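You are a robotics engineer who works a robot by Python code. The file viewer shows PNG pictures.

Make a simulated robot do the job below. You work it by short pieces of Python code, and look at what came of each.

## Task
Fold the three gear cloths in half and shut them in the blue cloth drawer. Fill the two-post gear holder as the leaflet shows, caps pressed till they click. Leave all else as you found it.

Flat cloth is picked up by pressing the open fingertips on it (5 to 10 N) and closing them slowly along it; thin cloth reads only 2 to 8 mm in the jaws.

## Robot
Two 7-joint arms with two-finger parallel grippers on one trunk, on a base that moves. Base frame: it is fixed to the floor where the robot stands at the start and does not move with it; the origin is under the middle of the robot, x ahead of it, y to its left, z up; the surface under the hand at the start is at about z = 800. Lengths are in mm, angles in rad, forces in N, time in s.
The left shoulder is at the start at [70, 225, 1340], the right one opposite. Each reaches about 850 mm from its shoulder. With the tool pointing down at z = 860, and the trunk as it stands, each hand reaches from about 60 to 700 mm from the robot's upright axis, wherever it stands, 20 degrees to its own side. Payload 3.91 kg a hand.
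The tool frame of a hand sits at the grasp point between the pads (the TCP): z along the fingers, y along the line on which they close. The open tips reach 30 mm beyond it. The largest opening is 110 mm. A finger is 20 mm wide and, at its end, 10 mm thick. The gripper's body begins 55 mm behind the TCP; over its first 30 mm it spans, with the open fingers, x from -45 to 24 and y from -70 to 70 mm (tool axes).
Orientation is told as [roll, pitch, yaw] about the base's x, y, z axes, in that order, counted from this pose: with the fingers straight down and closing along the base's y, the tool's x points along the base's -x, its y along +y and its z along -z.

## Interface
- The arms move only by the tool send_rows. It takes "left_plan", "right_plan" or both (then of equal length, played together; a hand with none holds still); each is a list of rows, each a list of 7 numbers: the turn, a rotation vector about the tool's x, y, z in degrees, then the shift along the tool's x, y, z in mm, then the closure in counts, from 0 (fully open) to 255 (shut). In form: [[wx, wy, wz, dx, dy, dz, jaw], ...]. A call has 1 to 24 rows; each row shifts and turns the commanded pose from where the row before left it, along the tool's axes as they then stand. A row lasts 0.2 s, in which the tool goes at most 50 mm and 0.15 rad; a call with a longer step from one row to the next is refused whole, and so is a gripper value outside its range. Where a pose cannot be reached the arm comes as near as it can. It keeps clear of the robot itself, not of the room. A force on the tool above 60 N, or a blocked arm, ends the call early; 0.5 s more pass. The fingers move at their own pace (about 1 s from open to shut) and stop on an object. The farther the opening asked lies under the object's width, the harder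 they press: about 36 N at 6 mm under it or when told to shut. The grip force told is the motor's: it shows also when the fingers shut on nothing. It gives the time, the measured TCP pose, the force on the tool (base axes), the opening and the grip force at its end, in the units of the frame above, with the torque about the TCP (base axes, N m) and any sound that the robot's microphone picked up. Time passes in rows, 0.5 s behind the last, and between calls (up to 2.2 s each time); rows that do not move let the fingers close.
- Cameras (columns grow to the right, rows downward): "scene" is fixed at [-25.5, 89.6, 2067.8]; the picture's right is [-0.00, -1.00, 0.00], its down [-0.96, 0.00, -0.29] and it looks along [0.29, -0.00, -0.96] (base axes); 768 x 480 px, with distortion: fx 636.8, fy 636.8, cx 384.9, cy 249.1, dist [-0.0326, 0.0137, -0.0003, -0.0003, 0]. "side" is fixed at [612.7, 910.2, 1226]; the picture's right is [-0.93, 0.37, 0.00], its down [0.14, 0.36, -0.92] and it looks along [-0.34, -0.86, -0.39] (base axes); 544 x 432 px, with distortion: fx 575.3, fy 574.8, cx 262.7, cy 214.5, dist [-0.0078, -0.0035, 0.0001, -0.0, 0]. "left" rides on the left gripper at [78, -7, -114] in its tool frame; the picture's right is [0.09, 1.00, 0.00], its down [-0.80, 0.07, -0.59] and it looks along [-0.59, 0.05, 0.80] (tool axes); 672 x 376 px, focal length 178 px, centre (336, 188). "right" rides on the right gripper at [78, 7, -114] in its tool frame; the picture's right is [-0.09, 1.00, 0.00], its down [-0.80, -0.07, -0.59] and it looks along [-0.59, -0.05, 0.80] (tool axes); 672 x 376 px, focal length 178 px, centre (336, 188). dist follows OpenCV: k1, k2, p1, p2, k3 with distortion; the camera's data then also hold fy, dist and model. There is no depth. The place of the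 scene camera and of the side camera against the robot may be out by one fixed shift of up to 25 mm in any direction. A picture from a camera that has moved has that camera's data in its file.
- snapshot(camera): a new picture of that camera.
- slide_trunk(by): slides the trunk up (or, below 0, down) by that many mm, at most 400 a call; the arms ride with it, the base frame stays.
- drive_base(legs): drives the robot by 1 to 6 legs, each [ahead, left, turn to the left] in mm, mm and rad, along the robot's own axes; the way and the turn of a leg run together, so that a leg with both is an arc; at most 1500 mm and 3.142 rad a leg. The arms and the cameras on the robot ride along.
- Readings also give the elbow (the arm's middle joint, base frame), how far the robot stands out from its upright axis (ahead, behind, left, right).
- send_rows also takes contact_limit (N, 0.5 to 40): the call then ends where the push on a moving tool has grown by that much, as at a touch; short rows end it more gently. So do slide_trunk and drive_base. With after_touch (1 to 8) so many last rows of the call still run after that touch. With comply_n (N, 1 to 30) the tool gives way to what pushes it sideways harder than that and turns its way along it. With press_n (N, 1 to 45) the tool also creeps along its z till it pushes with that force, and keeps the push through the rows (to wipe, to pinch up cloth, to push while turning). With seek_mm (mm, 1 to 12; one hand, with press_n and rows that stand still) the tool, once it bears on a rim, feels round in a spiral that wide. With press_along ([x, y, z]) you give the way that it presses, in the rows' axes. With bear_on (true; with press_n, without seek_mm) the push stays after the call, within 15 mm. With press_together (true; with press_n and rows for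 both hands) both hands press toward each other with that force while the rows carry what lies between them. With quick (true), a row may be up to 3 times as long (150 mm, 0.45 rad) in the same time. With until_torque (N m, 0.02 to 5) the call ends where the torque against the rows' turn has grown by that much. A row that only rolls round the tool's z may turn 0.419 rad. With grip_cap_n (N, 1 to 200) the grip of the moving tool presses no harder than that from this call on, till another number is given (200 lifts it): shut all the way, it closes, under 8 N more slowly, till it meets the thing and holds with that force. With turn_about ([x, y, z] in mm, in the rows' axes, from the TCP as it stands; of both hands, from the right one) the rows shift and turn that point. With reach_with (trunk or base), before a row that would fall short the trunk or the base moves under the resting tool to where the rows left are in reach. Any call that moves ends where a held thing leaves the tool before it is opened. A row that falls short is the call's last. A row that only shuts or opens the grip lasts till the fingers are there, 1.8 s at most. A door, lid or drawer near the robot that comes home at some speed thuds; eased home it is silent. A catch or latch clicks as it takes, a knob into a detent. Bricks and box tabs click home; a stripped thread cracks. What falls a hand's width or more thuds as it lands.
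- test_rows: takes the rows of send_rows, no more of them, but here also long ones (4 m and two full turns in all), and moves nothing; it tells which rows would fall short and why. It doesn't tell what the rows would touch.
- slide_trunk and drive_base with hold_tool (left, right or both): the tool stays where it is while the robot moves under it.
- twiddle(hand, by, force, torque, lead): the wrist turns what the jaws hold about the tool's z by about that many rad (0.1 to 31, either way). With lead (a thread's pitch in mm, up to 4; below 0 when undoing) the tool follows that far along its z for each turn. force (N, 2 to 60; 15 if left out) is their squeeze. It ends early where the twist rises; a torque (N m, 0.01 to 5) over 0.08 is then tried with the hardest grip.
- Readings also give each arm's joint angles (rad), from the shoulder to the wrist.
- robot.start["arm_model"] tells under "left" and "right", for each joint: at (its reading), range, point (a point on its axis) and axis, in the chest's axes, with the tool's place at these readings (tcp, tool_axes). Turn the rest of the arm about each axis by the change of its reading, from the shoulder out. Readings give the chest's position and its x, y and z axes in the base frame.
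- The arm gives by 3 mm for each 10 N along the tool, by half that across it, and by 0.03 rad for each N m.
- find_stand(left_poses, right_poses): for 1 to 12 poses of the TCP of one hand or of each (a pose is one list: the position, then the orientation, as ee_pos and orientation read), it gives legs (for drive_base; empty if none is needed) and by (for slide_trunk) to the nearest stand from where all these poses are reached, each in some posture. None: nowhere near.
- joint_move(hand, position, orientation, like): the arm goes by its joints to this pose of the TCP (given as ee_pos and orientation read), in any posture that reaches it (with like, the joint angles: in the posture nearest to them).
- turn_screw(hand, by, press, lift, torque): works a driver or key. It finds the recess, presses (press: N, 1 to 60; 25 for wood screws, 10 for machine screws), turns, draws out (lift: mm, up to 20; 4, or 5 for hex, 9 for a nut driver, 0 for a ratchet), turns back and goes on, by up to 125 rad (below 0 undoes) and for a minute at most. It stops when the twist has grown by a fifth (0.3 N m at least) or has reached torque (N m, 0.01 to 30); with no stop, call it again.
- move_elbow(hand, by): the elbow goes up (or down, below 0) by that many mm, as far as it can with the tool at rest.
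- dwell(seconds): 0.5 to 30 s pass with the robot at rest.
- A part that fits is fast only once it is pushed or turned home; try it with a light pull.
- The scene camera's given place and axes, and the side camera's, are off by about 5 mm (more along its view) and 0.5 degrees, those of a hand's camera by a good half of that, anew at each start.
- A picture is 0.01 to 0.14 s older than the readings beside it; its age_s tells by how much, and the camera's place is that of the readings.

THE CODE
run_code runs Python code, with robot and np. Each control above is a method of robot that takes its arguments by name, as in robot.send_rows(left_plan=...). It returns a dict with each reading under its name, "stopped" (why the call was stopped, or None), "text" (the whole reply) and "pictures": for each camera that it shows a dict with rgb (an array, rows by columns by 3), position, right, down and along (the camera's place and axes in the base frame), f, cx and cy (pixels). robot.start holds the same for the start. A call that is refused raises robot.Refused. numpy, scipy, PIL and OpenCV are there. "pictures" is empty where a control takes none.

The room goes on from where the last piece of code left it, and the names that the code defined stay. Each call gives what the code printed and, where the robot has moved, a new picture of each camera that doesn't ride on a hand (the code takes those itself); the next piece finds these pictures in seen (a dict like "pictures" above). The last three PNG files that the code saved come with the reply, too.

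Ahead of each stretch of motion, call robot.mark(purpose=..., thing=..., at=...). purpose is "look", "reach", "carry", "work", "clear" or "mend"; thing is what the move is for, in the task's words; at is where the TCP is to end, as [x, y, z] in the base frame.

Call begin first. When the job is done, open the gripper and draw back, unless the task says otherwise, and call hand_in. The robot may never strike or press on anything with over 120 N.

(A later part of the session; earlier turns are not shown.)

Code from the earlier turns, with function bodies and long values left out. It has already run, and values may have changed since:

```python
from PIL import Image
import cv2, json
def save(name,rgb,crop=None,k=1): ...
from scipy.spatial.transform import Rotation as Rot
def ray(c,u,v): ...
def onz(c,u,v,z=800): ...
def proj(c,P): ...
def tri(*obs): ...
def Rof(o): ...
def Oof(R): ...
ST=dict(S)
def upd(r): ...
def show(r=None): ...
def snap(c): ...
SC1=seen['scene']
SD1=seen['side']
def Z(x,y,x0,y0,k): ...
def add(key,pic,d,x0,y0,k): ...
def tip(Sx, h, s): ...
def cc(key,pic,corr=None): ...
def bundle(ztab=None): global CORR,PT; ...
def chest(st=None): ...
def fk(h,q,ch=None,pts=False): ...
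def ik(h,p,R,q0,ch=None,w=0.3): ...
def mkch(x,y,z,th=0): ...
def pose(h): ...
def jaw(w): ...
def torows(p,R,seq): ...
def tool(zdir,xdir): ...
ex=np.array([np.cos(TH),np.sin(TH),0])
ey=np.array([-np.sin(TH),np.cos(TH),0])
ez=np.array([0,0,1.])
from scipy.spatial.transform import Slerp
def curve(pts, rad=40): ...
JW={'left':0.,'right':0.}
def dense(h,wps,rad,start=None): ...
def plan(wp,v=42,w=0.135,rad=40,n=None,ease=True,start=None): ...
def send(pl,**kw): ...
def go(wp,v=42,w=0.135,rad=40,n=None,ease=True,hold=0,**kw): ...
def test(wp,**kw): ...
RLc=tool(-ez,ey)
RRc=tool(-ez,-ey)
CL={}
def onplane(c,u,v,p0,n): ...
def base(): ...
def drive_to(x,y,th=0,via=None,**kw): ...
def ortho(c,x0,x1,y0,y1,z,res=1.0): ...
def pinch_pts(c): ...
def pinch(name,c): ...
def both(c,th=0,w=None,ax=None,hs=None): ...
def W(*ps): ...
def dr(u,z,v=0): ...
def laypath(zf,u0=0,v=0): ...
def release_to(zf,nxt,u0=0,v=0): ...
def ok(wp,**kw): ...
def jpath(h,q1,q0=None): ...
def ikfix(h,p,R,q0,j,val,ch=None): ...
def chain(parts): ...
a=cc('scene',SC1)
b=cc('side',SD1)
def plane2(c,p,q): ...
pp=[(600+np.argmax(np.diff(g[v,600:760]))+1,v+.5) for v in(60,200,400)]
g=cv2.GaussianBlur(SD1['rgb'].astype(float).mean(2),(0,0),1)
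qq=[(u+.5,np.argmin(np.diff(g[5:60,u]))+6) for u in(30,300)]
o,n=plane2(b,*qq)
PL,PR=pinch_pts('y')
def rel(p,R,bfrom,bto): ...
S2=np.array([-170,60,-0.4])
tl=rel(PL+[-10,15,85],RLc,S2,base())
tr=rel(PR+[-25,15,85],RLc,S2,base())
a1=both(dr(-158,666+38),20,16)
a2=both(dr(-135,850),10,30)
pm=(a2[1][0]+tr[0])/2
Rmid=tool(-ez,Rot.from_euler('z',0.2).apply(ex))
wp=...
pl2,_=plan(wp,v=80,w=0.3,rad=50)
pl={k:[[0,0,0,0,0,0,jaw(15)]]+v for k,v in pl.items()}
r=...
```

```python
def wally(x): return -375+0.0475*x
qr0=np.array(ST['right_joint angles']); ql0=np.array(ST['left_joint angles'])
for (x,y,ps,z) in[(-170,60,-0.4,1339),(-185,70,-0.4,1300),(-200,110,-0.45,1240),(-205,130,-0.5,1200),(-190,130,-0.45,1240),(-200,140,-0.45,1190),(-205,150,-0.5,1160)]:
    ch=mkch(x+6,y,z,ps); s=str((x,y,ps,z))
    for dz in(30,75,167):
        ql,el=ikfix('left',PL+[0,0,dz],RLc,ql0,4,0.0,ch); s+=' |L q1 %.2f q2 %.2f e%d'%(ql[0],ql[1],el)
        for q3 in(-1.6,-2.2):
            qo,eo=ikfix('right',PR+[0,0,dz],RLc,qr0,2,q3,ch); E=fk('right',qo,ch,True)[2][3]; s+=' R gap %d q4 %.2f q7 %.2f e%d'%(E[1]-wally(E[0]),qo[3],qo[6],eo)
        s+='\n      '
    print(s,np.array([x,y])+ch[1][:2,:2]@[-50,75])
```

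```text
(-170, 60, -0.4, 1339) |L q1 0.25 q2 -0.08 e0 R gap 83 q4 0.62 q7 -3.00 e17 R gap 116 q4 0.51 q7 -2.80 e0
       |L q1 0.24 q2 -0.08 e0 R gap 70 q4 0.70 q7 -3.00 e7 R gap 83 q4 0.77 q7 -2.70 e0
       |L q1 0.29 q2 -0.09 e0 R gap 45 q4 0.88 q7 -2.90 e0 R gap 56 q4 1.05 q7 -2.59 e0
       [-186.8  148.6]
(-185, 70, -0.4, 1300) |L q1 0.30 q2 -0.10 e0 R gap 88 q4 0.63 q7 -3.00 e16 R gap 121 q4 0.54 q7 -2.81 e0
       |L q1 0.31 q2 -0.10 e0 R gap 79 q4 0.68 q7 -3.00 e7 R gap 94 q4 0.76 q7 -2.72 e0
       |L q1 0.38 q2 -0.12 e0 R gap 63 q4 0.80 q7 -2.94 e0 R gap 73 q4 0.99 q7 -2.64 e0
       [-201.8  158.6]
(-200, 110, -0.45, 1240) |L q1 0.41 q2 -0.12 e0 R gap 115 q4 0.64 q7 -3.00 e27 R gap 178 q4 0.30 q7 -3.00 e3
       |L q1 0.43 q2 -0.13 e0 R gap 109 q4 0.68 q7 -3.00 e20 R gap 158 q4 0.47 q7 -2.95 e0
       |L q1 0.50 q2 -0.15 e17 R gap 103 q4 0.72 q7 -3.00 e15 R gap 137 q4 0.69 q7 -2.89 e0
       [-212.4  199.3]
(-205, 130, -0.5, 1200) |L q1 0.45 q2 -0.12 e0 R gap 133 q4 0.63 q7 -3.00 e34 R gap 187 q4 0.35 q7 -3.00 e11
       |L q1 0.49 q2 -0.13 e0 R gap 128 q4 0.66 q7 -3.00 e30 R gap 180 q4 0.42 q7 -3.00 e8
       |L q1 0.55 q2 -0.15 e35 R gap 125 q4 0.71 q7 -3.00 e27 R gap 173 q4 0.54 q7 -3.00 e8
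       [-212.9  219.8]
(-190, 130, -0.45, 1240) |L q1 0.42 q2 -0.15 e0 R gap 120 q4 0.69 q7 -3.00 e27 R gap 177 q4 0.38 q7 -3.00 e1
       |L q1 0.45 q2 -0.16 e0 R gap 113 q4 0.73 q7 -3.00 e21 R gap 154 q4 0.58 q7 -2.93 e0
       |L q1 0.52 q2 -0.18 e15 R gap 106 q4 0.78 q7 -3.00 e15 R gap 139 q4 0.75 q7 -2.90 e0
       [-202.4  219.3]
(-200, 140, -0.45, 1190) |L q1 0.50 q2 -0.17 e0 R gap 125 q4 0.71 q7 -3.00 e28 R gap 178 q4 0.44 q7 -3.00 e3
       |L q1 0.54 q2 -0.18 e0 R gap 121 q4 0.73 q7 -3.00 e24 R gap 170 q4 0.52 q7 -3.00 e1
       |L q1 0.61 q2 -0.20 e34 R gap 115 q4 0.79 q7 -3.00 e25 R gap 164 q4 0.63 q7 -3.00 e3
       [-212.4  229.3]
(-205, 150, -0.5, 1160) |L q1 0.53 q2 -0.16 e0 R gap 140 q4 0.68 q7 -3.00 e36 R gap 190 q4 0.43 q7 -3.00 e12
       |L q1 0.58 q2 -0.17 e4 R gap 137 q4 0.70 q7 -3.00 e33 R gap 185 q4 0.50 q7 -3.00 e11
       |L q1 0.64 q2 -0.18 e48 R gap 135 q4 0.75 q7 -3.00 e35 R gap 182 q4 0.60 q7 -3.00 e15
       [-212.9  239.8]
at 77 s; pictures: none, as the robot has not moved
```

```python
a=cc('scene',seen['scene']); b=cc('side',seen['side'])
p,R=pose('right')
def overlay(c,P,name,crop,k,col=(0,255,0)):
    im=np.array(Image.fromarray(c['rgb']).crop(crop).resize((int((crop[2]-crop[0])*k),int((crop[3]-crop[1])*k)),Image.LANCZOS))
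    for u,v in proj(c,P): cv2.circle(im,(int((u-crop[0])*k),int((v-crop[1])*k)),2,col,-1)
    Image.fromarray(im).save(name)
P=[p+R@np.array([x,7,-120]) for x in(70,80,90,100,110)]
overlay(a,P,'a.png',(310,160,430,270),8)
p,R=pose('left'); P=[p+R@np.array([x,-7,z]) for x in(70,80,90,100,110) for z in(-100,-120,-140)]
overlay(b,P,'b.png',(260,100,420,230),7)
```

```text
at 77 s; pictures: a.png, b.png
```

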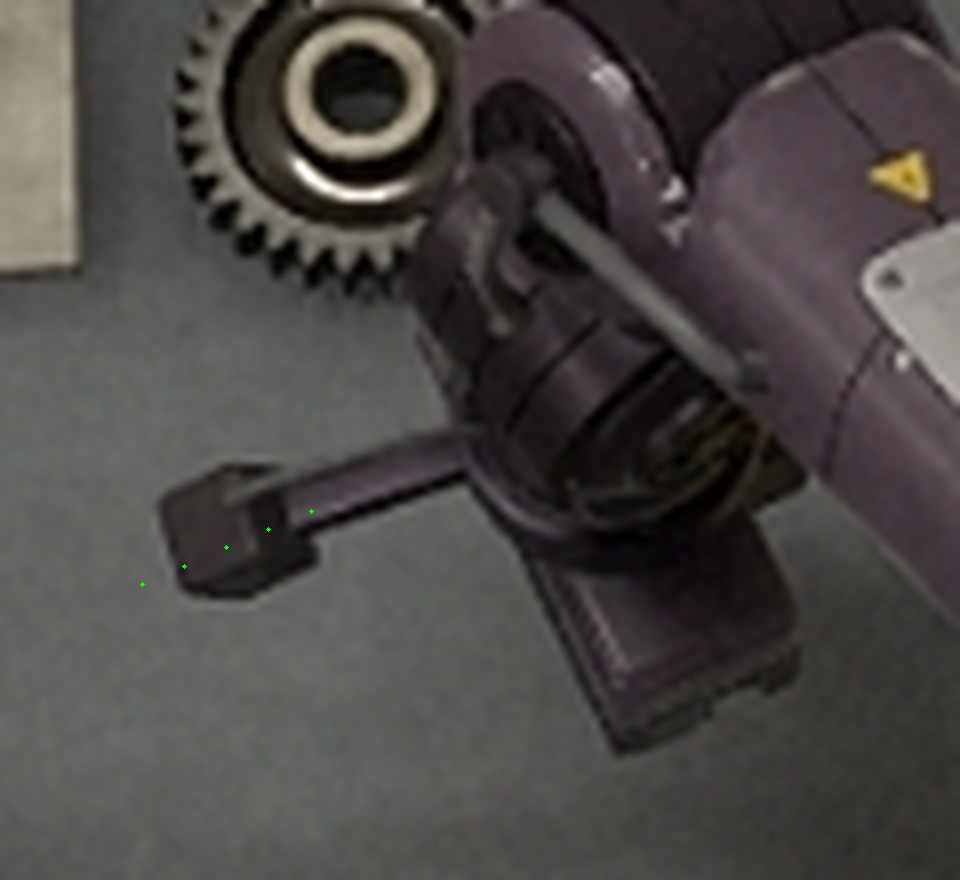

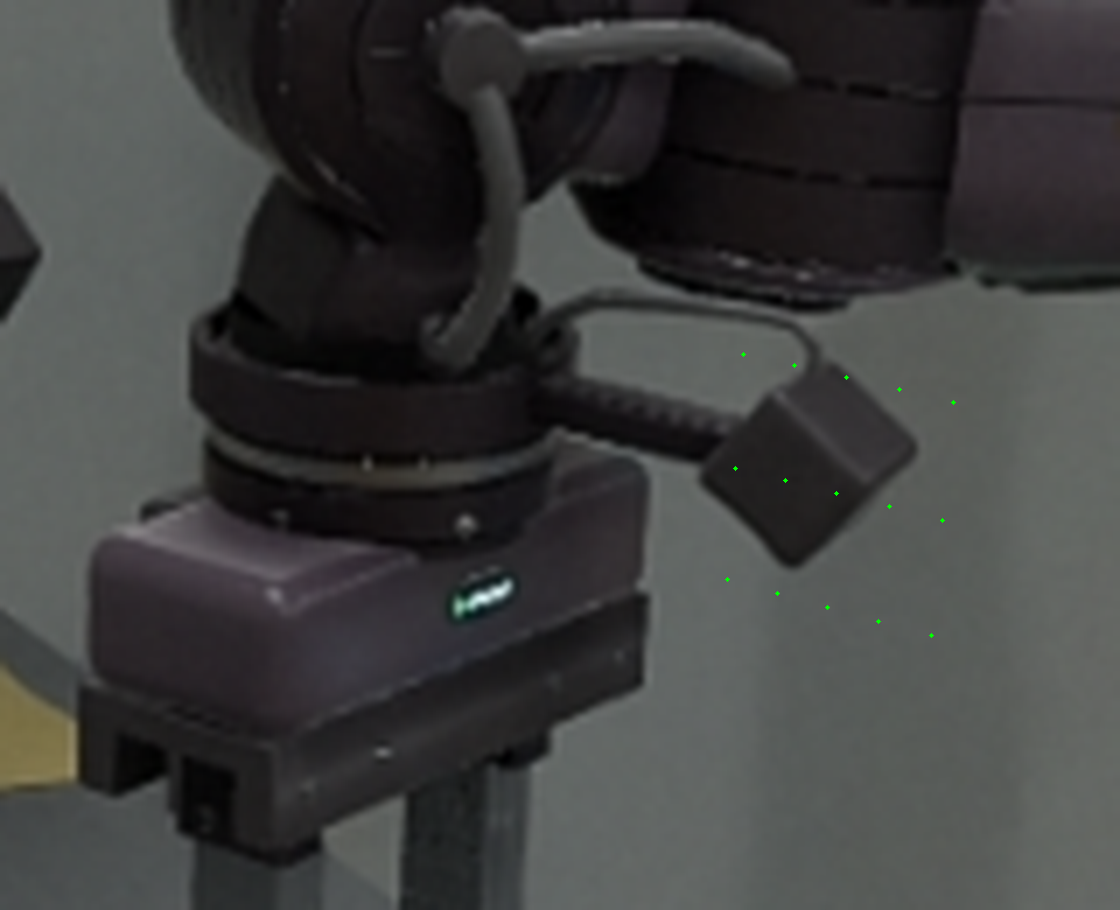

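```python
m=CL['y']-2*ex; PLy=m+95*ey; PRy=m-80*ey; print(PLy,PRy,wally(PRy[0]))
tr=rel(PRy+[-20,22,85],RRc,S2,base()); print(tr[0])
q,e=ikfix('right',*tr,np.array([0.59,-0.08,-0.22,0.81,-0.3,-1.39,-1.48]),4,-0.5); print(q.round(2).tolist(),e,fk('right',q,pts=True)[2][3]); print(jpath('right',q)); qlike=q
q0=np.array(ST['right_joint angles'])
for t in np.linspace(0,1,7):
    p,R=fk('right',q0+(q-q0)*t); print(R[:,2].round(2).tolist(),p+R@[100,7,-125])
ch=mkch(-164,60,1339,-0.4)
for dz in(30,167):
  for v in(-0.3,-0.6):
    q,e=ikfix('right',PRy+[0,0,dz],RRc,qlike,4,v,ch); print(q.round(2).tolist(),round(e),fk('right',q,ch,True)[2][3])
```

```text
[327.8 -63.8 801. ] [ 333.4 -238.7  801. ] -359.16289401624033
[353.7 115.  886. ]
[0.46, -0.13, -0.21, 1.14, -0.5, -1.62, -1.26] 1.2018228029158573e-05 [  22.1   -6.1 1080.2]
[[357.0, 88.0, 857.0], [380.0, 161.0, 864.0], [401.0, 207.0, 881.0], [417.0, 219.0, 897.0], [421.0, 200.0, 899.0], [402.0, 161.0, 884.0], [354.0, 115.0, 856.0]]
[0.0, 0.0, -1.0] [ 321.6  180.9 1012.2]
[0.15, 0.11, -0.98] [ 355.7  243.5 1027. ]
[0.28, 0.17, -0.95] [ 399.3  268.  1055.5]
[0.35, 0.16, -0.92] [ 441.   245.4 1078.3]
[0.34, 0.1, -0.94] [ 462.5  181.9 1078.3]
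[0.22, 0.03, -0.97] [ 447.    98.5 1051.9]
[0.0, -0.0, -1.0] [ 389.4   21.3 1011. ]
[0.57, -0.1, -0.25, 0.84, -0.3, -1.4, -1.44] 0 [ -14.7 -210.5 1098.6]
[0.63, -0.06, -0.3, 0.76, -0.6, -1.35, -1.14] 0 [  -5.  -227.6 1109.3]
[0.54, -0.17, -0.15, 1.24, -0.3, -1.81, -1.5] 0 [ -15.7 -190.8 1095.8]
[0.56, -0.2, -0.05, 1.2, -0.6, -1.82, -1.27] 0 [  -8.1 -187.3 1101.2]
at 77 s; pictures: none, as the robot has not moved
```

```python
p,R=pose('right'); tr=rel(PRy+[-15,18,85],RRc,S2,base())
Rmid=tool(-ez,Rot.from_euler('z',0.43).apply(ex))
wp={'right':[((p+tr[0])/2,Rmid,46),(*tr,46)]}
if ok(wp,w=0.25):
    robot.mark(purpose='mend',thing='yellow gear cloth',at=tr[0].tolist())
    r=go(wp,w=0.25,quick=True); show()
    r=upd(robot.move_elbow(hand='right',by=float(1120-ST['right_elbow'][2]))); show()
    b=base(); E=rel(ST['right_elbow'],np.eye(3),b,S2)[0]; print('elbow at stand',E,E[1]-wally(E[0]))
    wp={'left':[rel(PLy+[0,0,30],RLc,S2,b),rel(PLy+[0,0,167],RLc,S2,b)],'right':[rel(PRy+[0,0,30],RRc,S2,b),rel(PRy+[0,0,167],RRc,S2,b)]}
    print(ok(wp,rad=0,v=25))
```

```text
>> right joints allow a turn about the tool's z of: [5.061, -3.84]
t 79.9 stopped None base [-199.4, 180.5, 0.002] chest [-192.3, 177.5, 1339.2]
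left [290.7, 276.5, 885.9] [0.004, 0.002, -1.142] F [1.3, 0.0, 0.8] w 46.2 g 0.0 q [0.182, -0.033, -0.349, 1.527, 0.199, -1.707, -0.988] el [-55.0, 386.0, 1048.0]
right [360.2, 114.3, 886.2] [0.0, 0.0, 2.009] F [0.5, -0.8, -0.2] w 46.2 g 0.1 q [0.984, 0.108, -1.011, 0.775, -1.405, -0.73, -0.009] el [127.0, -63.0, 1182.0]
t 81.4 stopped None base [-199.4, 180.5, 0.002] chest [-192.9, 177.8, 1338.5]
left [290.4, 276.7, 886.1] [0.004, 0.002, -1.142] F [1.7, -0.3, 0.9] w 46.2 g 0.0 q [0.182, -0.031, -0.349, 1.529, 0.199, -1.709, -0.988] el [-55.0, 386.0, 1047.0]
right [360.1, 114.6, 886.2] [0.0, -0.002, 2.012] F [-0.1, -1.6, -1.9] w 46.2 g 0.0 q [0.7, -0.045, -0.304, 0.843, -1.299, -1.403, -0.456] el [79.0, -28.0, 1122.0]
elbow at stand [   4.6 -240.8 1122. ] 133.975009285643
True
at 81 s; pictures: scene, side
```

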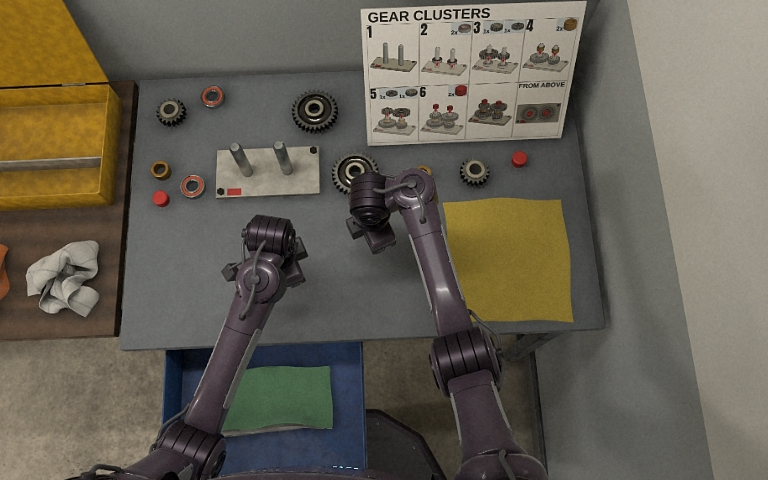

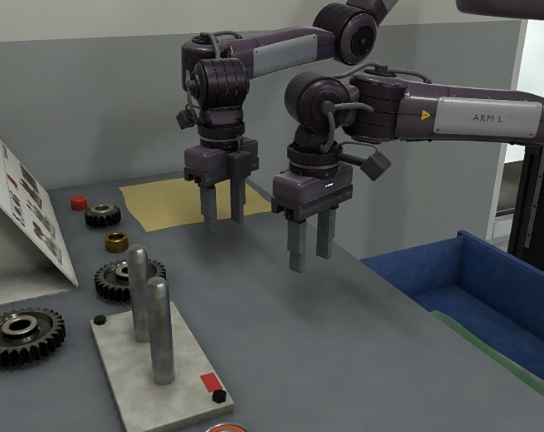

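```python
r=upd(robot.move_elbow(hand='right',by=-37)); show()
b=base(); P=fk('right',ST['right_joint angles'],pts=True)[2]
for i in(3,4,5):
    E=rel(P[i],np.eye(3),b,S2)[0]; print(i,E,E[1]-wally(E[0]))
print(ok(wp,rad=0,v=25))
```

```text
t 82.5 stopped None base [-199.4, 180.5, 0.002] chest [-193.1, 177.9, 1338.8]
left [290.4, 276.7, 886.0] [0.004, 0.002, -1.142] F [1.7, -0.3, 0.5] w 46.2 g 0.1 q [0.183, -0.033, -0.349, 1.527, 0.199, -1.709, -0.988] el [-55.0, 386.0, 1048.0]
right [359.9, 114.2, 886.4] [0.0, 0.0, 2.011] F [0.0, -1.2, -0.5] w 46.2 g 0.0 q [0.515, -0.122, -0.173, 1.065, -0.777, -1.597, -1.026] el [35.0, -8.0, 1090.0]
3 [ -27.6 -206.7 1089.5] 169.63947352647665
4 [ 252.5 -261.1 1075.6] 101.88087357002797
5 [ 315.1 -219.9 1077.9] 140.17576399226942
True
at 82 s; pictures: scene, side
```

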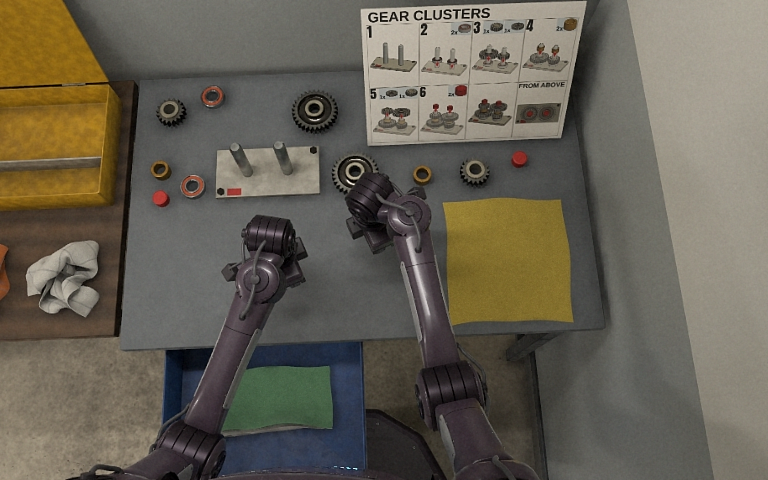

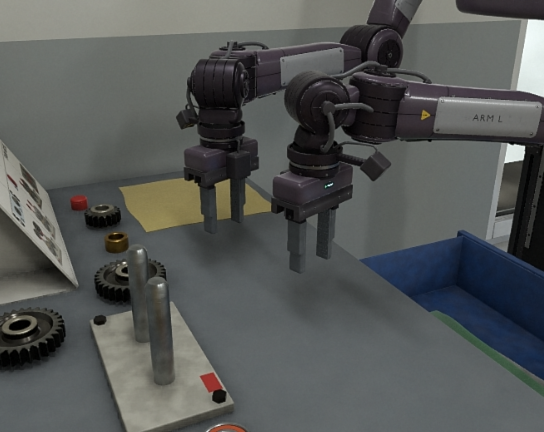

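```python
def arc_to(x,y,th,**kw):
    b=base(); dth=th-b[2]; d=np.array([x,y])-b[:2]; a_=-(b[2]+dth/2); k=1/np.sinc(dth/2/np.pi)
    v=k*np.array([np.cos(a_)*d[0]-np.sin(a_)*d[1],np.sin(a_)*d[0]+np.cos(a_)*d[1]])
    r=upd(robot.drive_base(legs=[[float(v[0]),float(v[1]),float(dth)]],**kw))
    if r['stopped']: print('DRIVE',r['stopped'])
    return r
robot.mark(purpose='reach',thing='yellow gear cloth',at=(PLy+[0,0,85]).tolist())
arc_to(*S2); show()
L12=snap('left'); R12=snap('right'); save('b.png',L12['rgb'],k=2); save('c.png',R12['rgb'],k=2)
```

```text
t 84.7 stopped None base [-167.6, 54.5, -0.403] chest [-163.0, 54.1, 1338.8]
left [320.3, -46.3, 886.1] [0.0, 0.002, -1.539] F [1.2, -0.5, 0.8] w 46.2 g 0.0 q [0.185, -0.035, -0.347, 1.525, 0.201, -1.709, -0.983] el [46.0, 190.0, 1048.0]
right [319.9, -223.0, 886.3] [-0.002, 0.0, 1.606] F [-0.3, -0.1, -1.7] w 46.2 g 0.1 q [0.517, -0.12, -0.175, 1.066, -0.78, -1.595, -1.023] el [-27.0, -207.0, 1090.0]
at 85 s; pictures: scene, side, b.png, c.png
```

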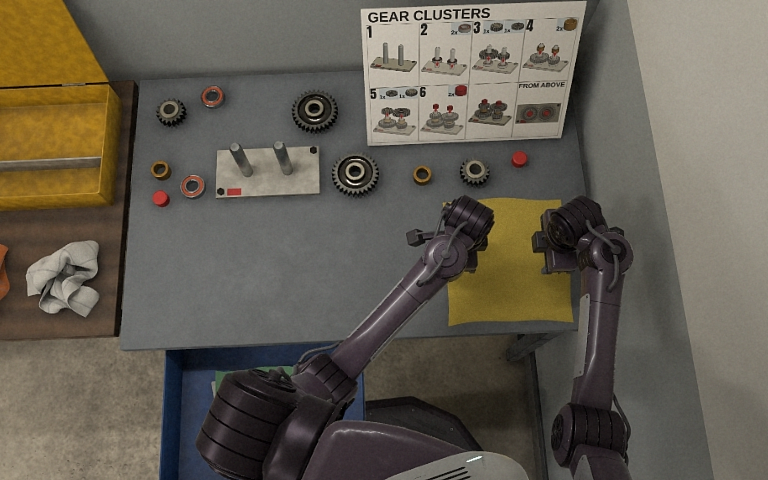

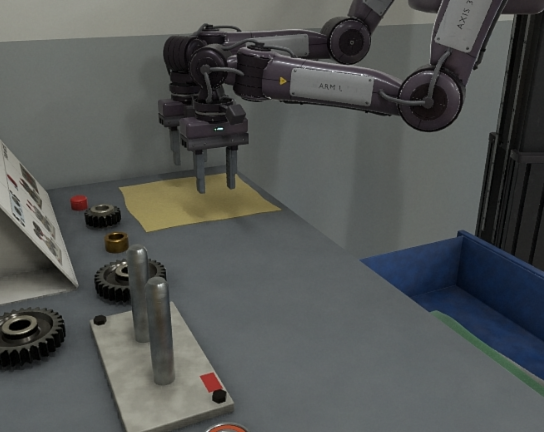

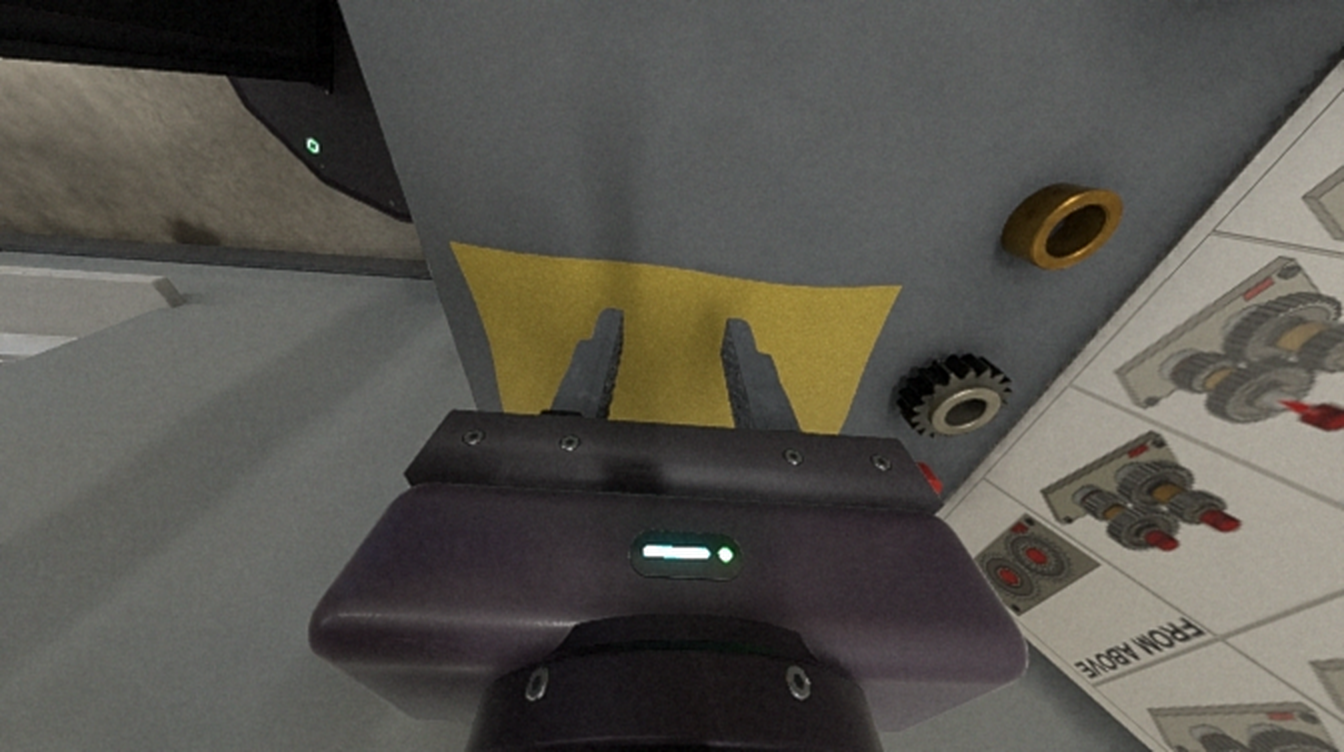

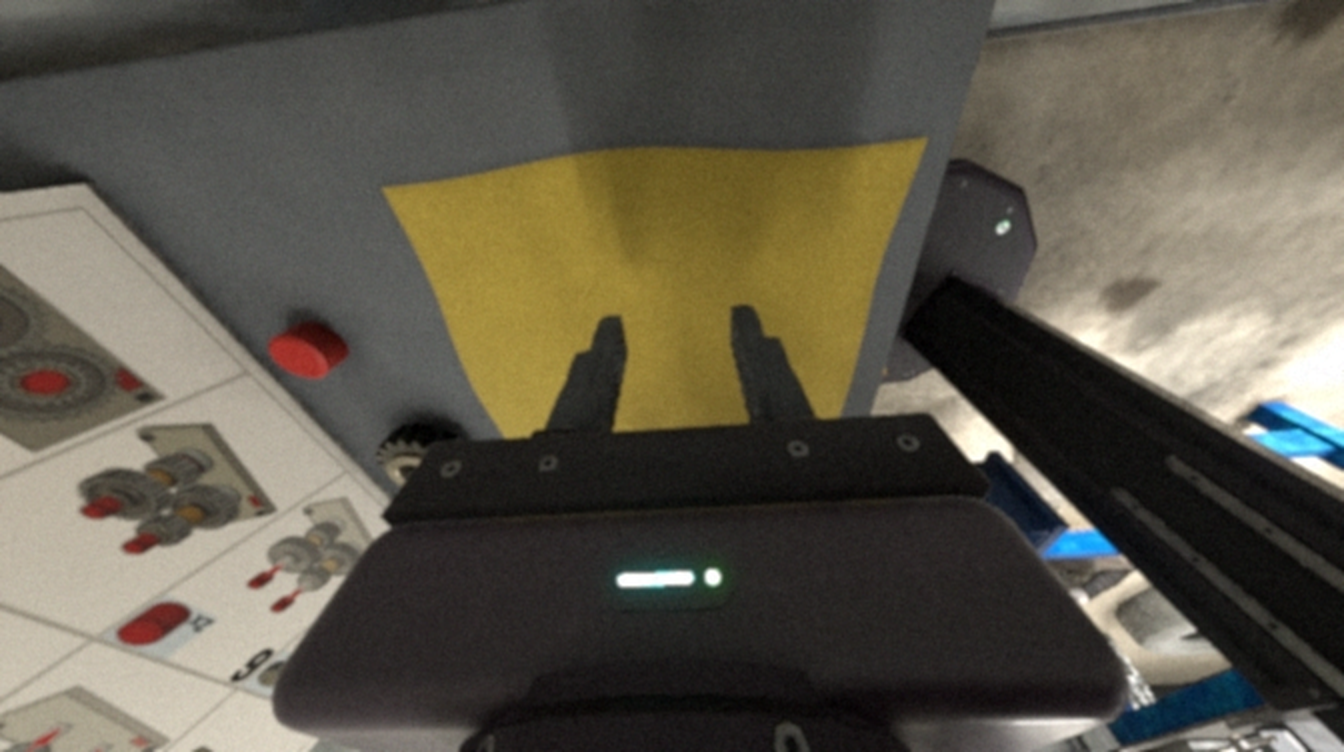

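```python
add('left',L12,dict(yNL=(450,241),yFL=(902,286)),0,0,2)
add('right',R12,dict(yNR=(928,138),yFR=(382,187)),0,0,2)
print(onz(cc('left',L12),225,120.5,801.5),onz(cc('left',L12),451,143,801.5),PT['yNL'],PT['yFL'])
print(onz(cc('right',R12),464,69,801.5),onz(cc('right',R12),191,93.5,801.5),PT['yNR'],PT['yFR'])
wp={'left':[(PLy+[0,0,50],RLc,46),(PLy+[0,0,33.5],RLc,46)],'right':[(PRy+[0,0,50],RRc,46),(PRy+[0,0,33.5],RRc,46)]}
if ok(wp,v=16):
    robot.mark(purpose='reach',thing='yellow gear cloth',at=(PLy+[0,0,33.5]).tolist())
    r=go(wp,v=16); show()
    e=max(np.abs(pose('left')[0]-PLy-[0,0,33.5]).max(),np.abs(pose('right')[0]-PRy-[0,0,33.5]).max()); print(e)
    if e<2.5:
        r=pinch('yellow gear cloth','y'); show()
L13=snap('left'); R13=snap('right'); save('b.png',L13['rgb'],k=2); save('c.png',R13['rgb'],k=2)
```

```text
[193.4 -35.9 801.5] [453.9 -30.3 801.5] [193.2 -34.4 801.5] [454.7 -29.2 801.7]
[ 201.6 -284.7  801.5] [ 463.7 -279.9  801.5] [ 200.8 -284.3  801.5] [ 462.8 -278.8  801.6]
>> left joints allow a turn about the tool's z of: [4.712, -1.047] | right joints allow a turn about the tool's z of: [1.92, -3.665]
t 86.4 stopped None base [-167.6, 54.5, -0.403] chest [-162.9, 54.2, 1338.8]
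left [327.5, -63.9, 834.6] [0.0, 0.002, -1.539] F [0.5, 0.3, 3.4] w 46.2 g 0.2 q [0.23, -0.082, -0.335, 1.311, 0.185, -1.552, -0.972] el [52.0, 172.0, 1053.0]
right [333.7, -238.8, 834.2] [-0.002, 0.002, 1.606] F [-1.0, -0.7, 1.5] w 46.2 g 0.1 q [0.625, -0.059, -0.307, 0.794, -0.663, -1.36, -1.075] el [-9.0, -231.0, 1107.0]
0.3137132372359588
>> left joints allow a turn about the tool's z of: [4.712, -0.873] | right joints allow a turn about the tool's z of: [1.92, -3.665]
t 93.0 stopped None base [-167.7, 54.5, -0.403] chest [-164.7, 55.0, 1338.8]
left [327.2, -63.5, 831.6] [-0.004, 0.0, -1.538] F [-0.1, -0.1, 6.4] w 0.0 g 27.4 q [0.234, -0.087, -0.326, 1.293, 0.178, -1.543, -0.972] el [53.0, 171.0, 1053.0]
right [334.7, -238.7, 831.7] [-0.005, 0.0, 1.602] F [-0.6, 0.2, 6.9] w 2.2 g 36.1 q [0.635, -0.059, -0.318, 0.77, -0.649, -1.339, -1.08] el [-6.0, -232.0, 1110.0]
at 93 s; pictures: scene, side, b.png, c.png
```

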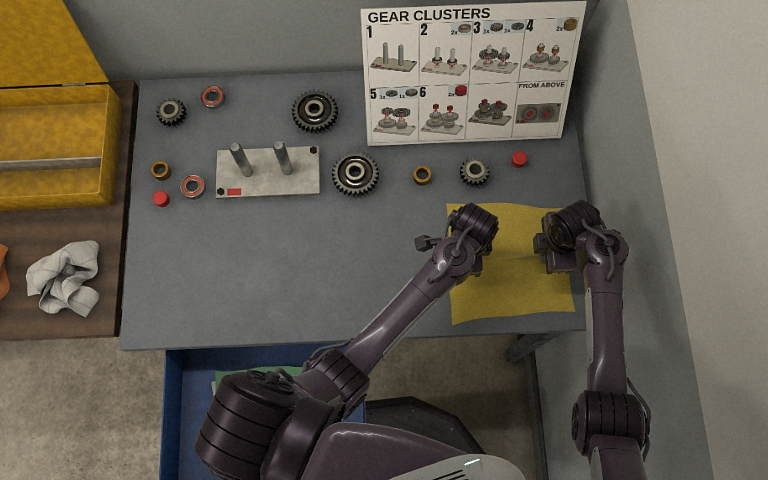

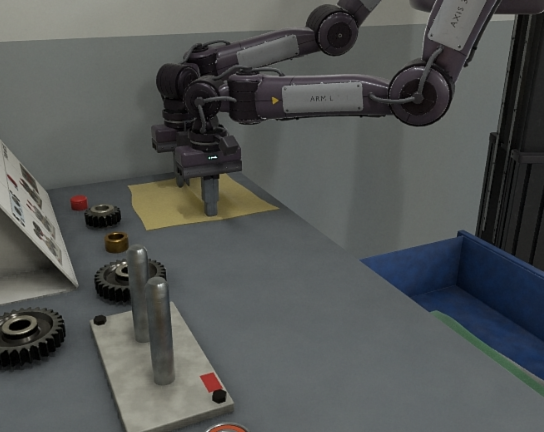

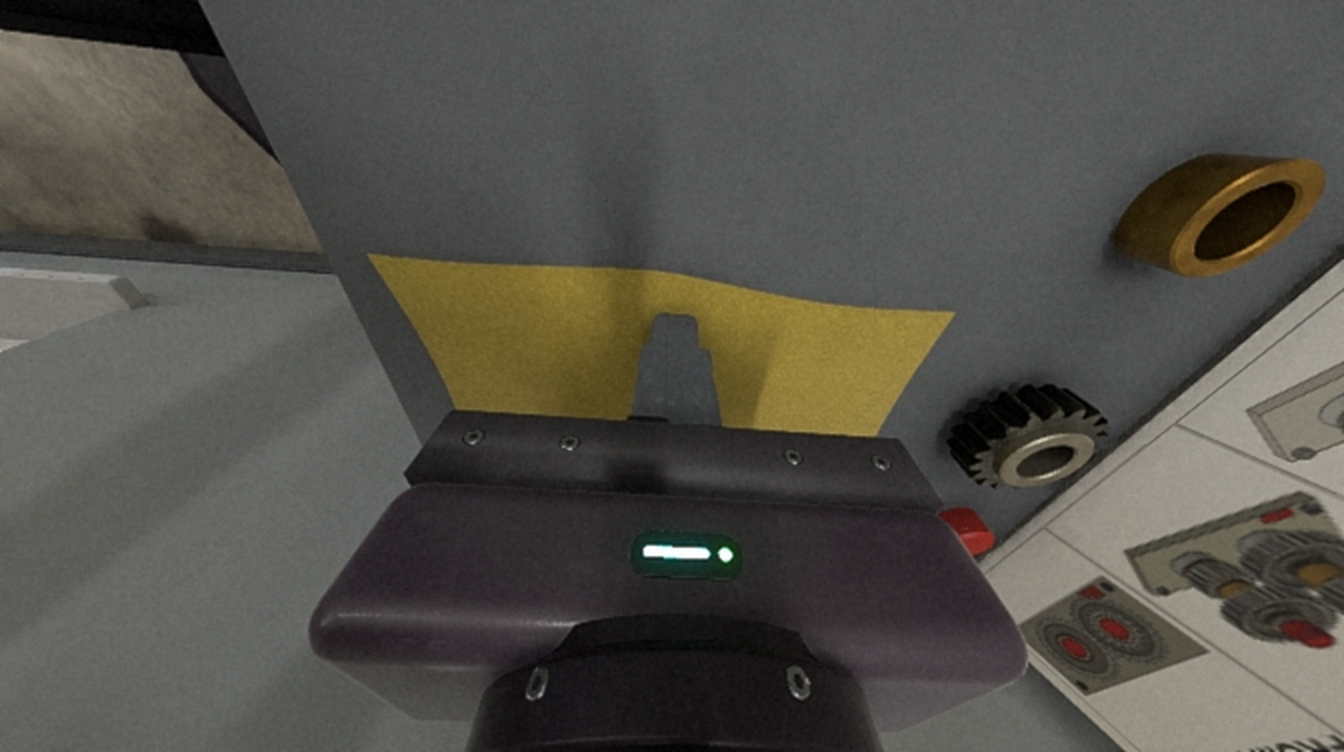

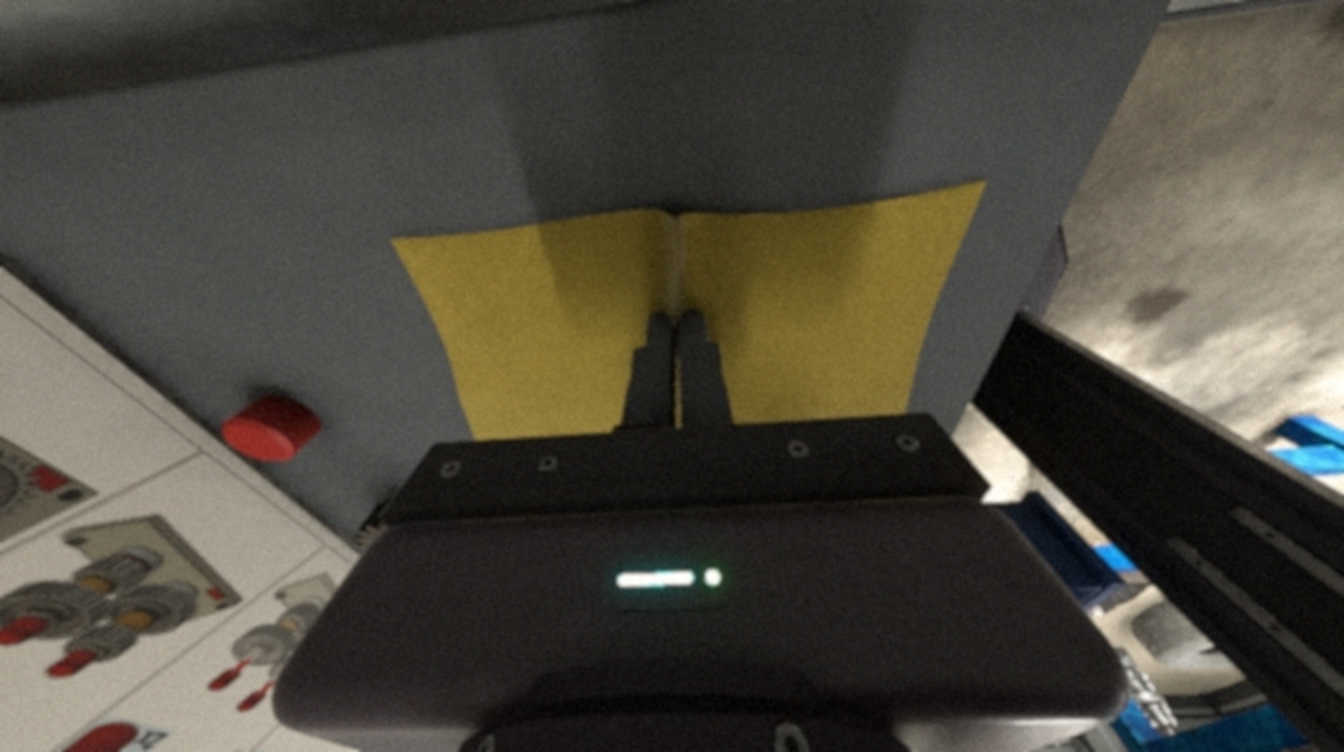

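```python
c=cc('left',L13); A_,B_=onz(c,184,127,801.5),onz(c,478,156,801.5); print(A_,B_,(A_+B_)/2,np.linalg.norm(A_-B_))
mid=(A_+B_)/2+2.5*ex-29*ey; mid[2]=801; print(mid,PLy)
p,R=pose('left')
robot.mark(purpose='mend',thing='yellow gear cloth',at=(mid+[0,0,31]).tolist())
seq=[(p+[0,0,6],R,255),(p+[0,0,12],R,255),(mid+[0,0,43],RLc,jaw(46)),(mid+[0,0,43],RLc,jaw(46)),(mid+[0,0,39],RLc,jaw(46)),(mid+[0,0,35.5],RLc,jaw(46))]
r=send({'left_plan':torows(p,R,seq)}); show()
js=[46]*7+list(np.linspace(42,0,12))+[0,0]
r=send({'left_plan':[[0,0,0,0,0,0,jaw(w)] for w in js]},press_n=9.5); show()
L14=snap('left'); save('b.png',L14['rgb'],k=2)
```

```text
[195.9 -44.1 801.5] [452.  -38.2 801.5] [324.  -41.2 801.5] 256.18456664091804
[327.4 -70.1 801. ] [327.8 -63.8 801. ]
>> left joints allow a turn about the tool's z of: [4.712, -0.873]
t 94.7 stopped None base [-167.6, 54.5, -0.403] chest [-164.0, 54.9, 1338.8]
left [327.4, -70.2, 835.9] [0.004, 0.0, -1.538] F [1.5, 0.5, 3.4] w 46.0 g 0.1 q [0.244, -0.089, -0.344, 1.292, 0.182, -1.546, -0.956] el [55.0, 169.0, 1054.0]
right [334.8, -238.7, 831.7] [-0.005, 0.0, 1.602] F [-1.1, -0.3, 6.8] w 2.2 g 35.8 q [0.634, -0.059, -0.318, 0.771, -0.651, -1.34, -1.079] el [-7.0, -232.0, 1109.0]
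>> left joints allow a turn about the tool's z of: [4.712, -0.698]
t 99.6 stopped None base [-167.6, 54.5, -0.403] chest [-164.9, 55.1, 1338.9]
left [328.3, -70.9, 831.4] [0.005, -0.004, -1.539] F [0.0, 0.5, 9.9] w 2.2 g 36.1 q [0.248, -0.094, -0.337, 1.272, 0.173, -1.529, -0.956] el [56.0, 167.0, 1055.0]
right [334.7, -238.7, 831.7] [-0.007, 0.002, 1.6] F [0.1, -0.5, 6.0] w 2.2 g 36.0 q [0.635, -0.059, -0.318, 0.768, -0.649, -1.337, -1.08] el [-6.0, -232.0, 1110.0]
at 100 s; pictures: scene, side, b.png
```

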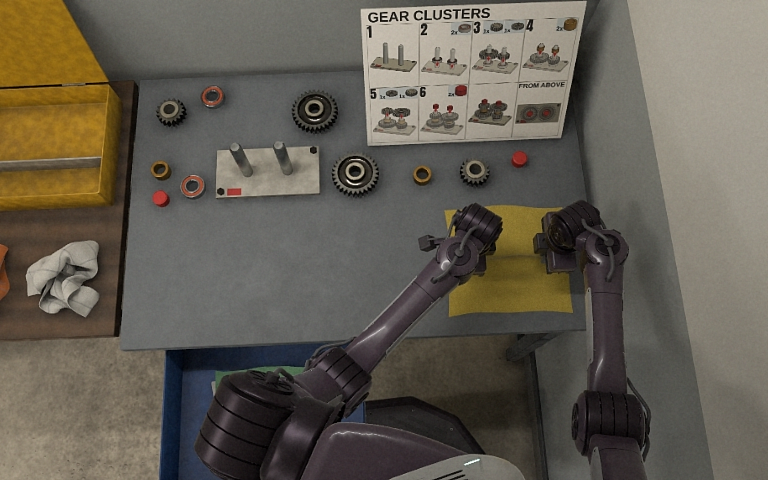

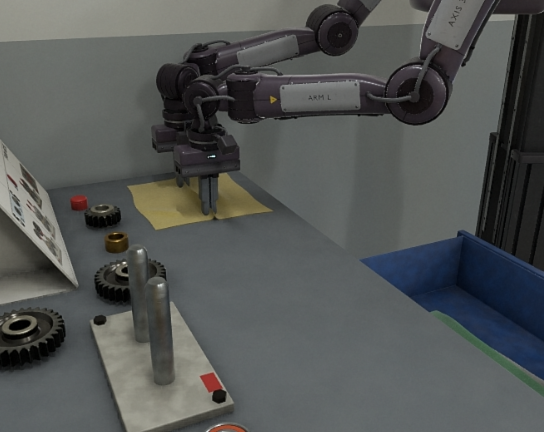

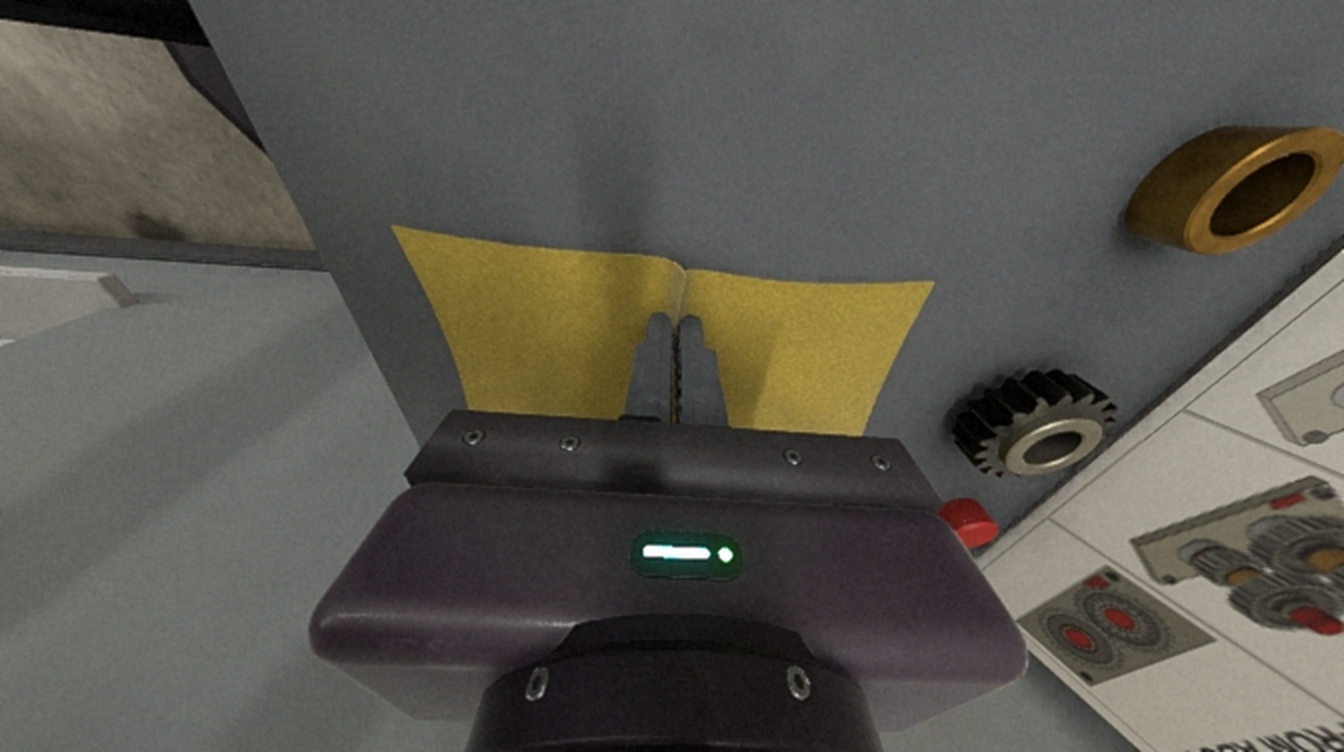

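```python
pL,RL_=pose('left'); pR,RR_=pose('right'); hs=np.linalg.norm(pL-pR)/2; print(hs)
d1=np.array([-3,4,70.]); d2=np.array([-25,28,139.])
wp={'left':[(pL+d1,RLc),(pL+d2,RLc)],'right':[(pR+d1,RRc),(pR+d2,RRc)]}
if ok(wp,v=22):
    robot.mark(purpose='work',thing='yellow gear cloth',at=(pL+d2).tolist())
    r=go(wp,v=22); show()
    if min(ST['left_width'],ST['right_width'])>1.2 and not r['stopped']:
        robot.mark(purpose='carry',thing='yellow gear cloth',at=[50,400,970])
        arc_to(-430,300,0); show()
L15=snap('left'); R15=snap('right'); save('b.png',L15['rgb'],k=2); save('c.png',R15['rgb'],k=2)
```

```text
83.96113684318478
>> left joints allow a turn about the tool's z of: [1.396, -0.175] | right joints allow a turn about the tool's z of: [1.222, 0.0]
t 102.6 stopped None base [-167.6, 54.5, -0.403] chest [-163.3, 54.6, 1339.5]
left [303.1, -42.5, 966.9] [0.003, 0.004, -1.539] F [1.5, 0.6, 1.3] w 2.2 g 35.9 q [0.195, -0.007, -0.382, 1.751, 0.169, -1.937, -0.915] el [52.0, 196.1, 1049.0]
right [309.4, -210.8, 967.0] [0.009, 0.002, 1.6] F [0.9, -0.5, -2.0] w 2.2 g 35.8 q [0.426, -0.161, -0.283, 1.398, -0.098, -1.857, -1.593] el [-44.0, -184.1, 1079.0]
t 106.5 stopped None base [-426.2, 305.1, -0.009] chest [-423.9, 306.5, 1338.4]
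left [43.8, 396.4, 967.2] [0.0, 0.002, -1.147] F [0.4, -0.6, 1.2] w 2.2 g 36.2 q [0.195, -0.009, -0.379, 1.752, 0.169, -1.943, -0.918] el [-279.0, 519.0, 1048.0]
right [114.8, 243.7, 967.0] [0.007, 0.002, 1.995] F [0.0, 0.7, -0.6] w 2.2 g 35.9 q [0.443, -0.122, -0.379, 1.395, 0.187, -1.861, -1.794] el [-217.0, 123.0, 1078.0]
at 107 s; pictures: scene, side, b.png, c.png
```

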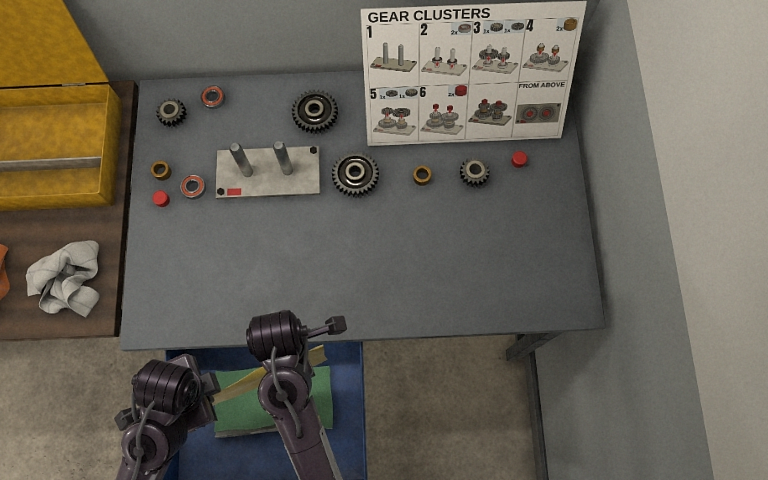

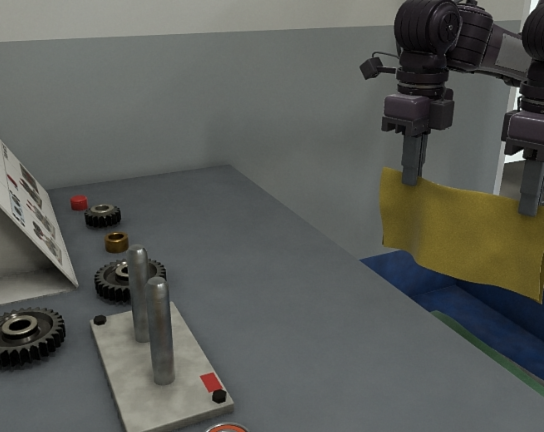

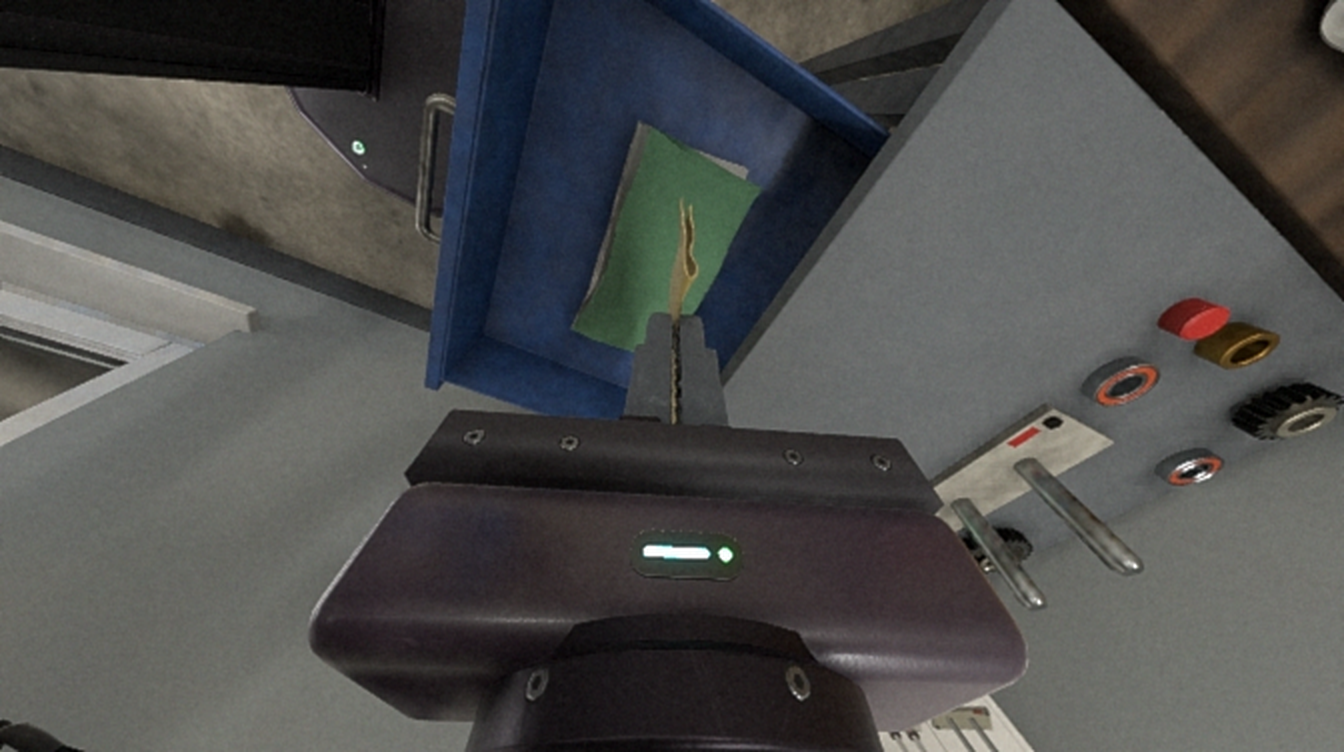

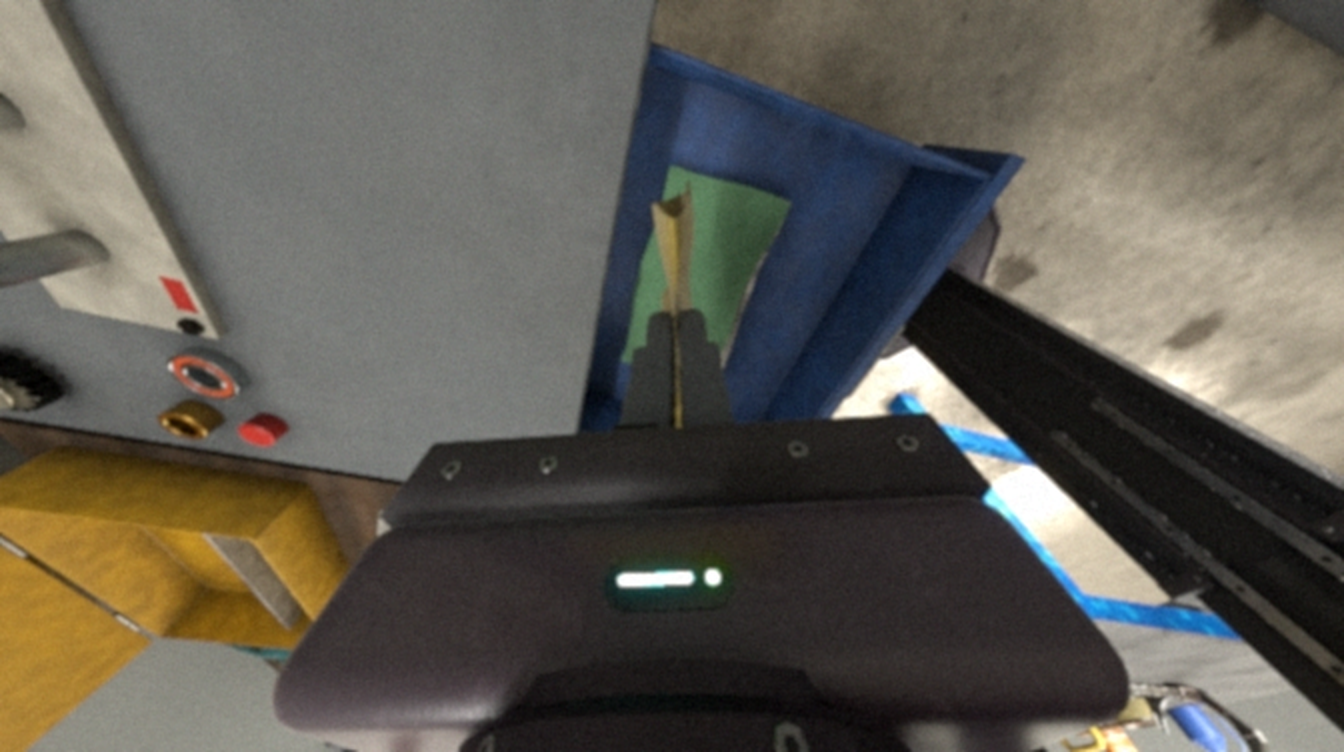

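```python
HS=86
for v_ in(0,-10,-20):
    wpB=W(both(dr(-42,905,v_),2),*laypath(671,v=v_))
    good=ok(wpB,v=30,rad=25); print(v_,good)
    if good: break
if good:
    pl,_=plan(wpB,v=18,w=0.1,rad=25); print(len(pl['left_plan']))
    robot.mark(purpose='carry',thing='yellow gear cloth',at=wpB['left'][-1][0].tolist())
    r=send(pl); show()
    L16=snap('left'); R16=snap('right'); save('b.png',L16['rgb'],k=2); save('c.png',R16['rgb'],k=2)
```

```text
0 True
22
>> left joints allow a turn about the tool's z of: [4.189, -0.873] | right joints allow a turn about the tool's z of: [0.175, -4.189]
t 113.2 stopped None base [-426.1, 305.1, -0.009] chest [-425.4, 306.4, 1338.3]
left [-3.9, 414.0, 707.4] [0.351, -0.004, -1.522] F [0.5, -0.4, 1.0] w 2.2 g 35.9 q [-0.077, 0.129, -0.527, 1.316, 0.195, -0.881, -1.133] el [-361.0, 559.0, 1039.0]
right [3.8, 244.1, 707.0] [-0.347, 0.002, 1.623] F [1.9, -1.2, 0.6] w 2.2 g 36.3 q [-0.044, -0.051, -0.489, 1.206, 0.309, -0.841, -1.426] el [-357.0, 104.0, 1039.0]
at 113 s; pictures: scene, side, b.png, c.png
```

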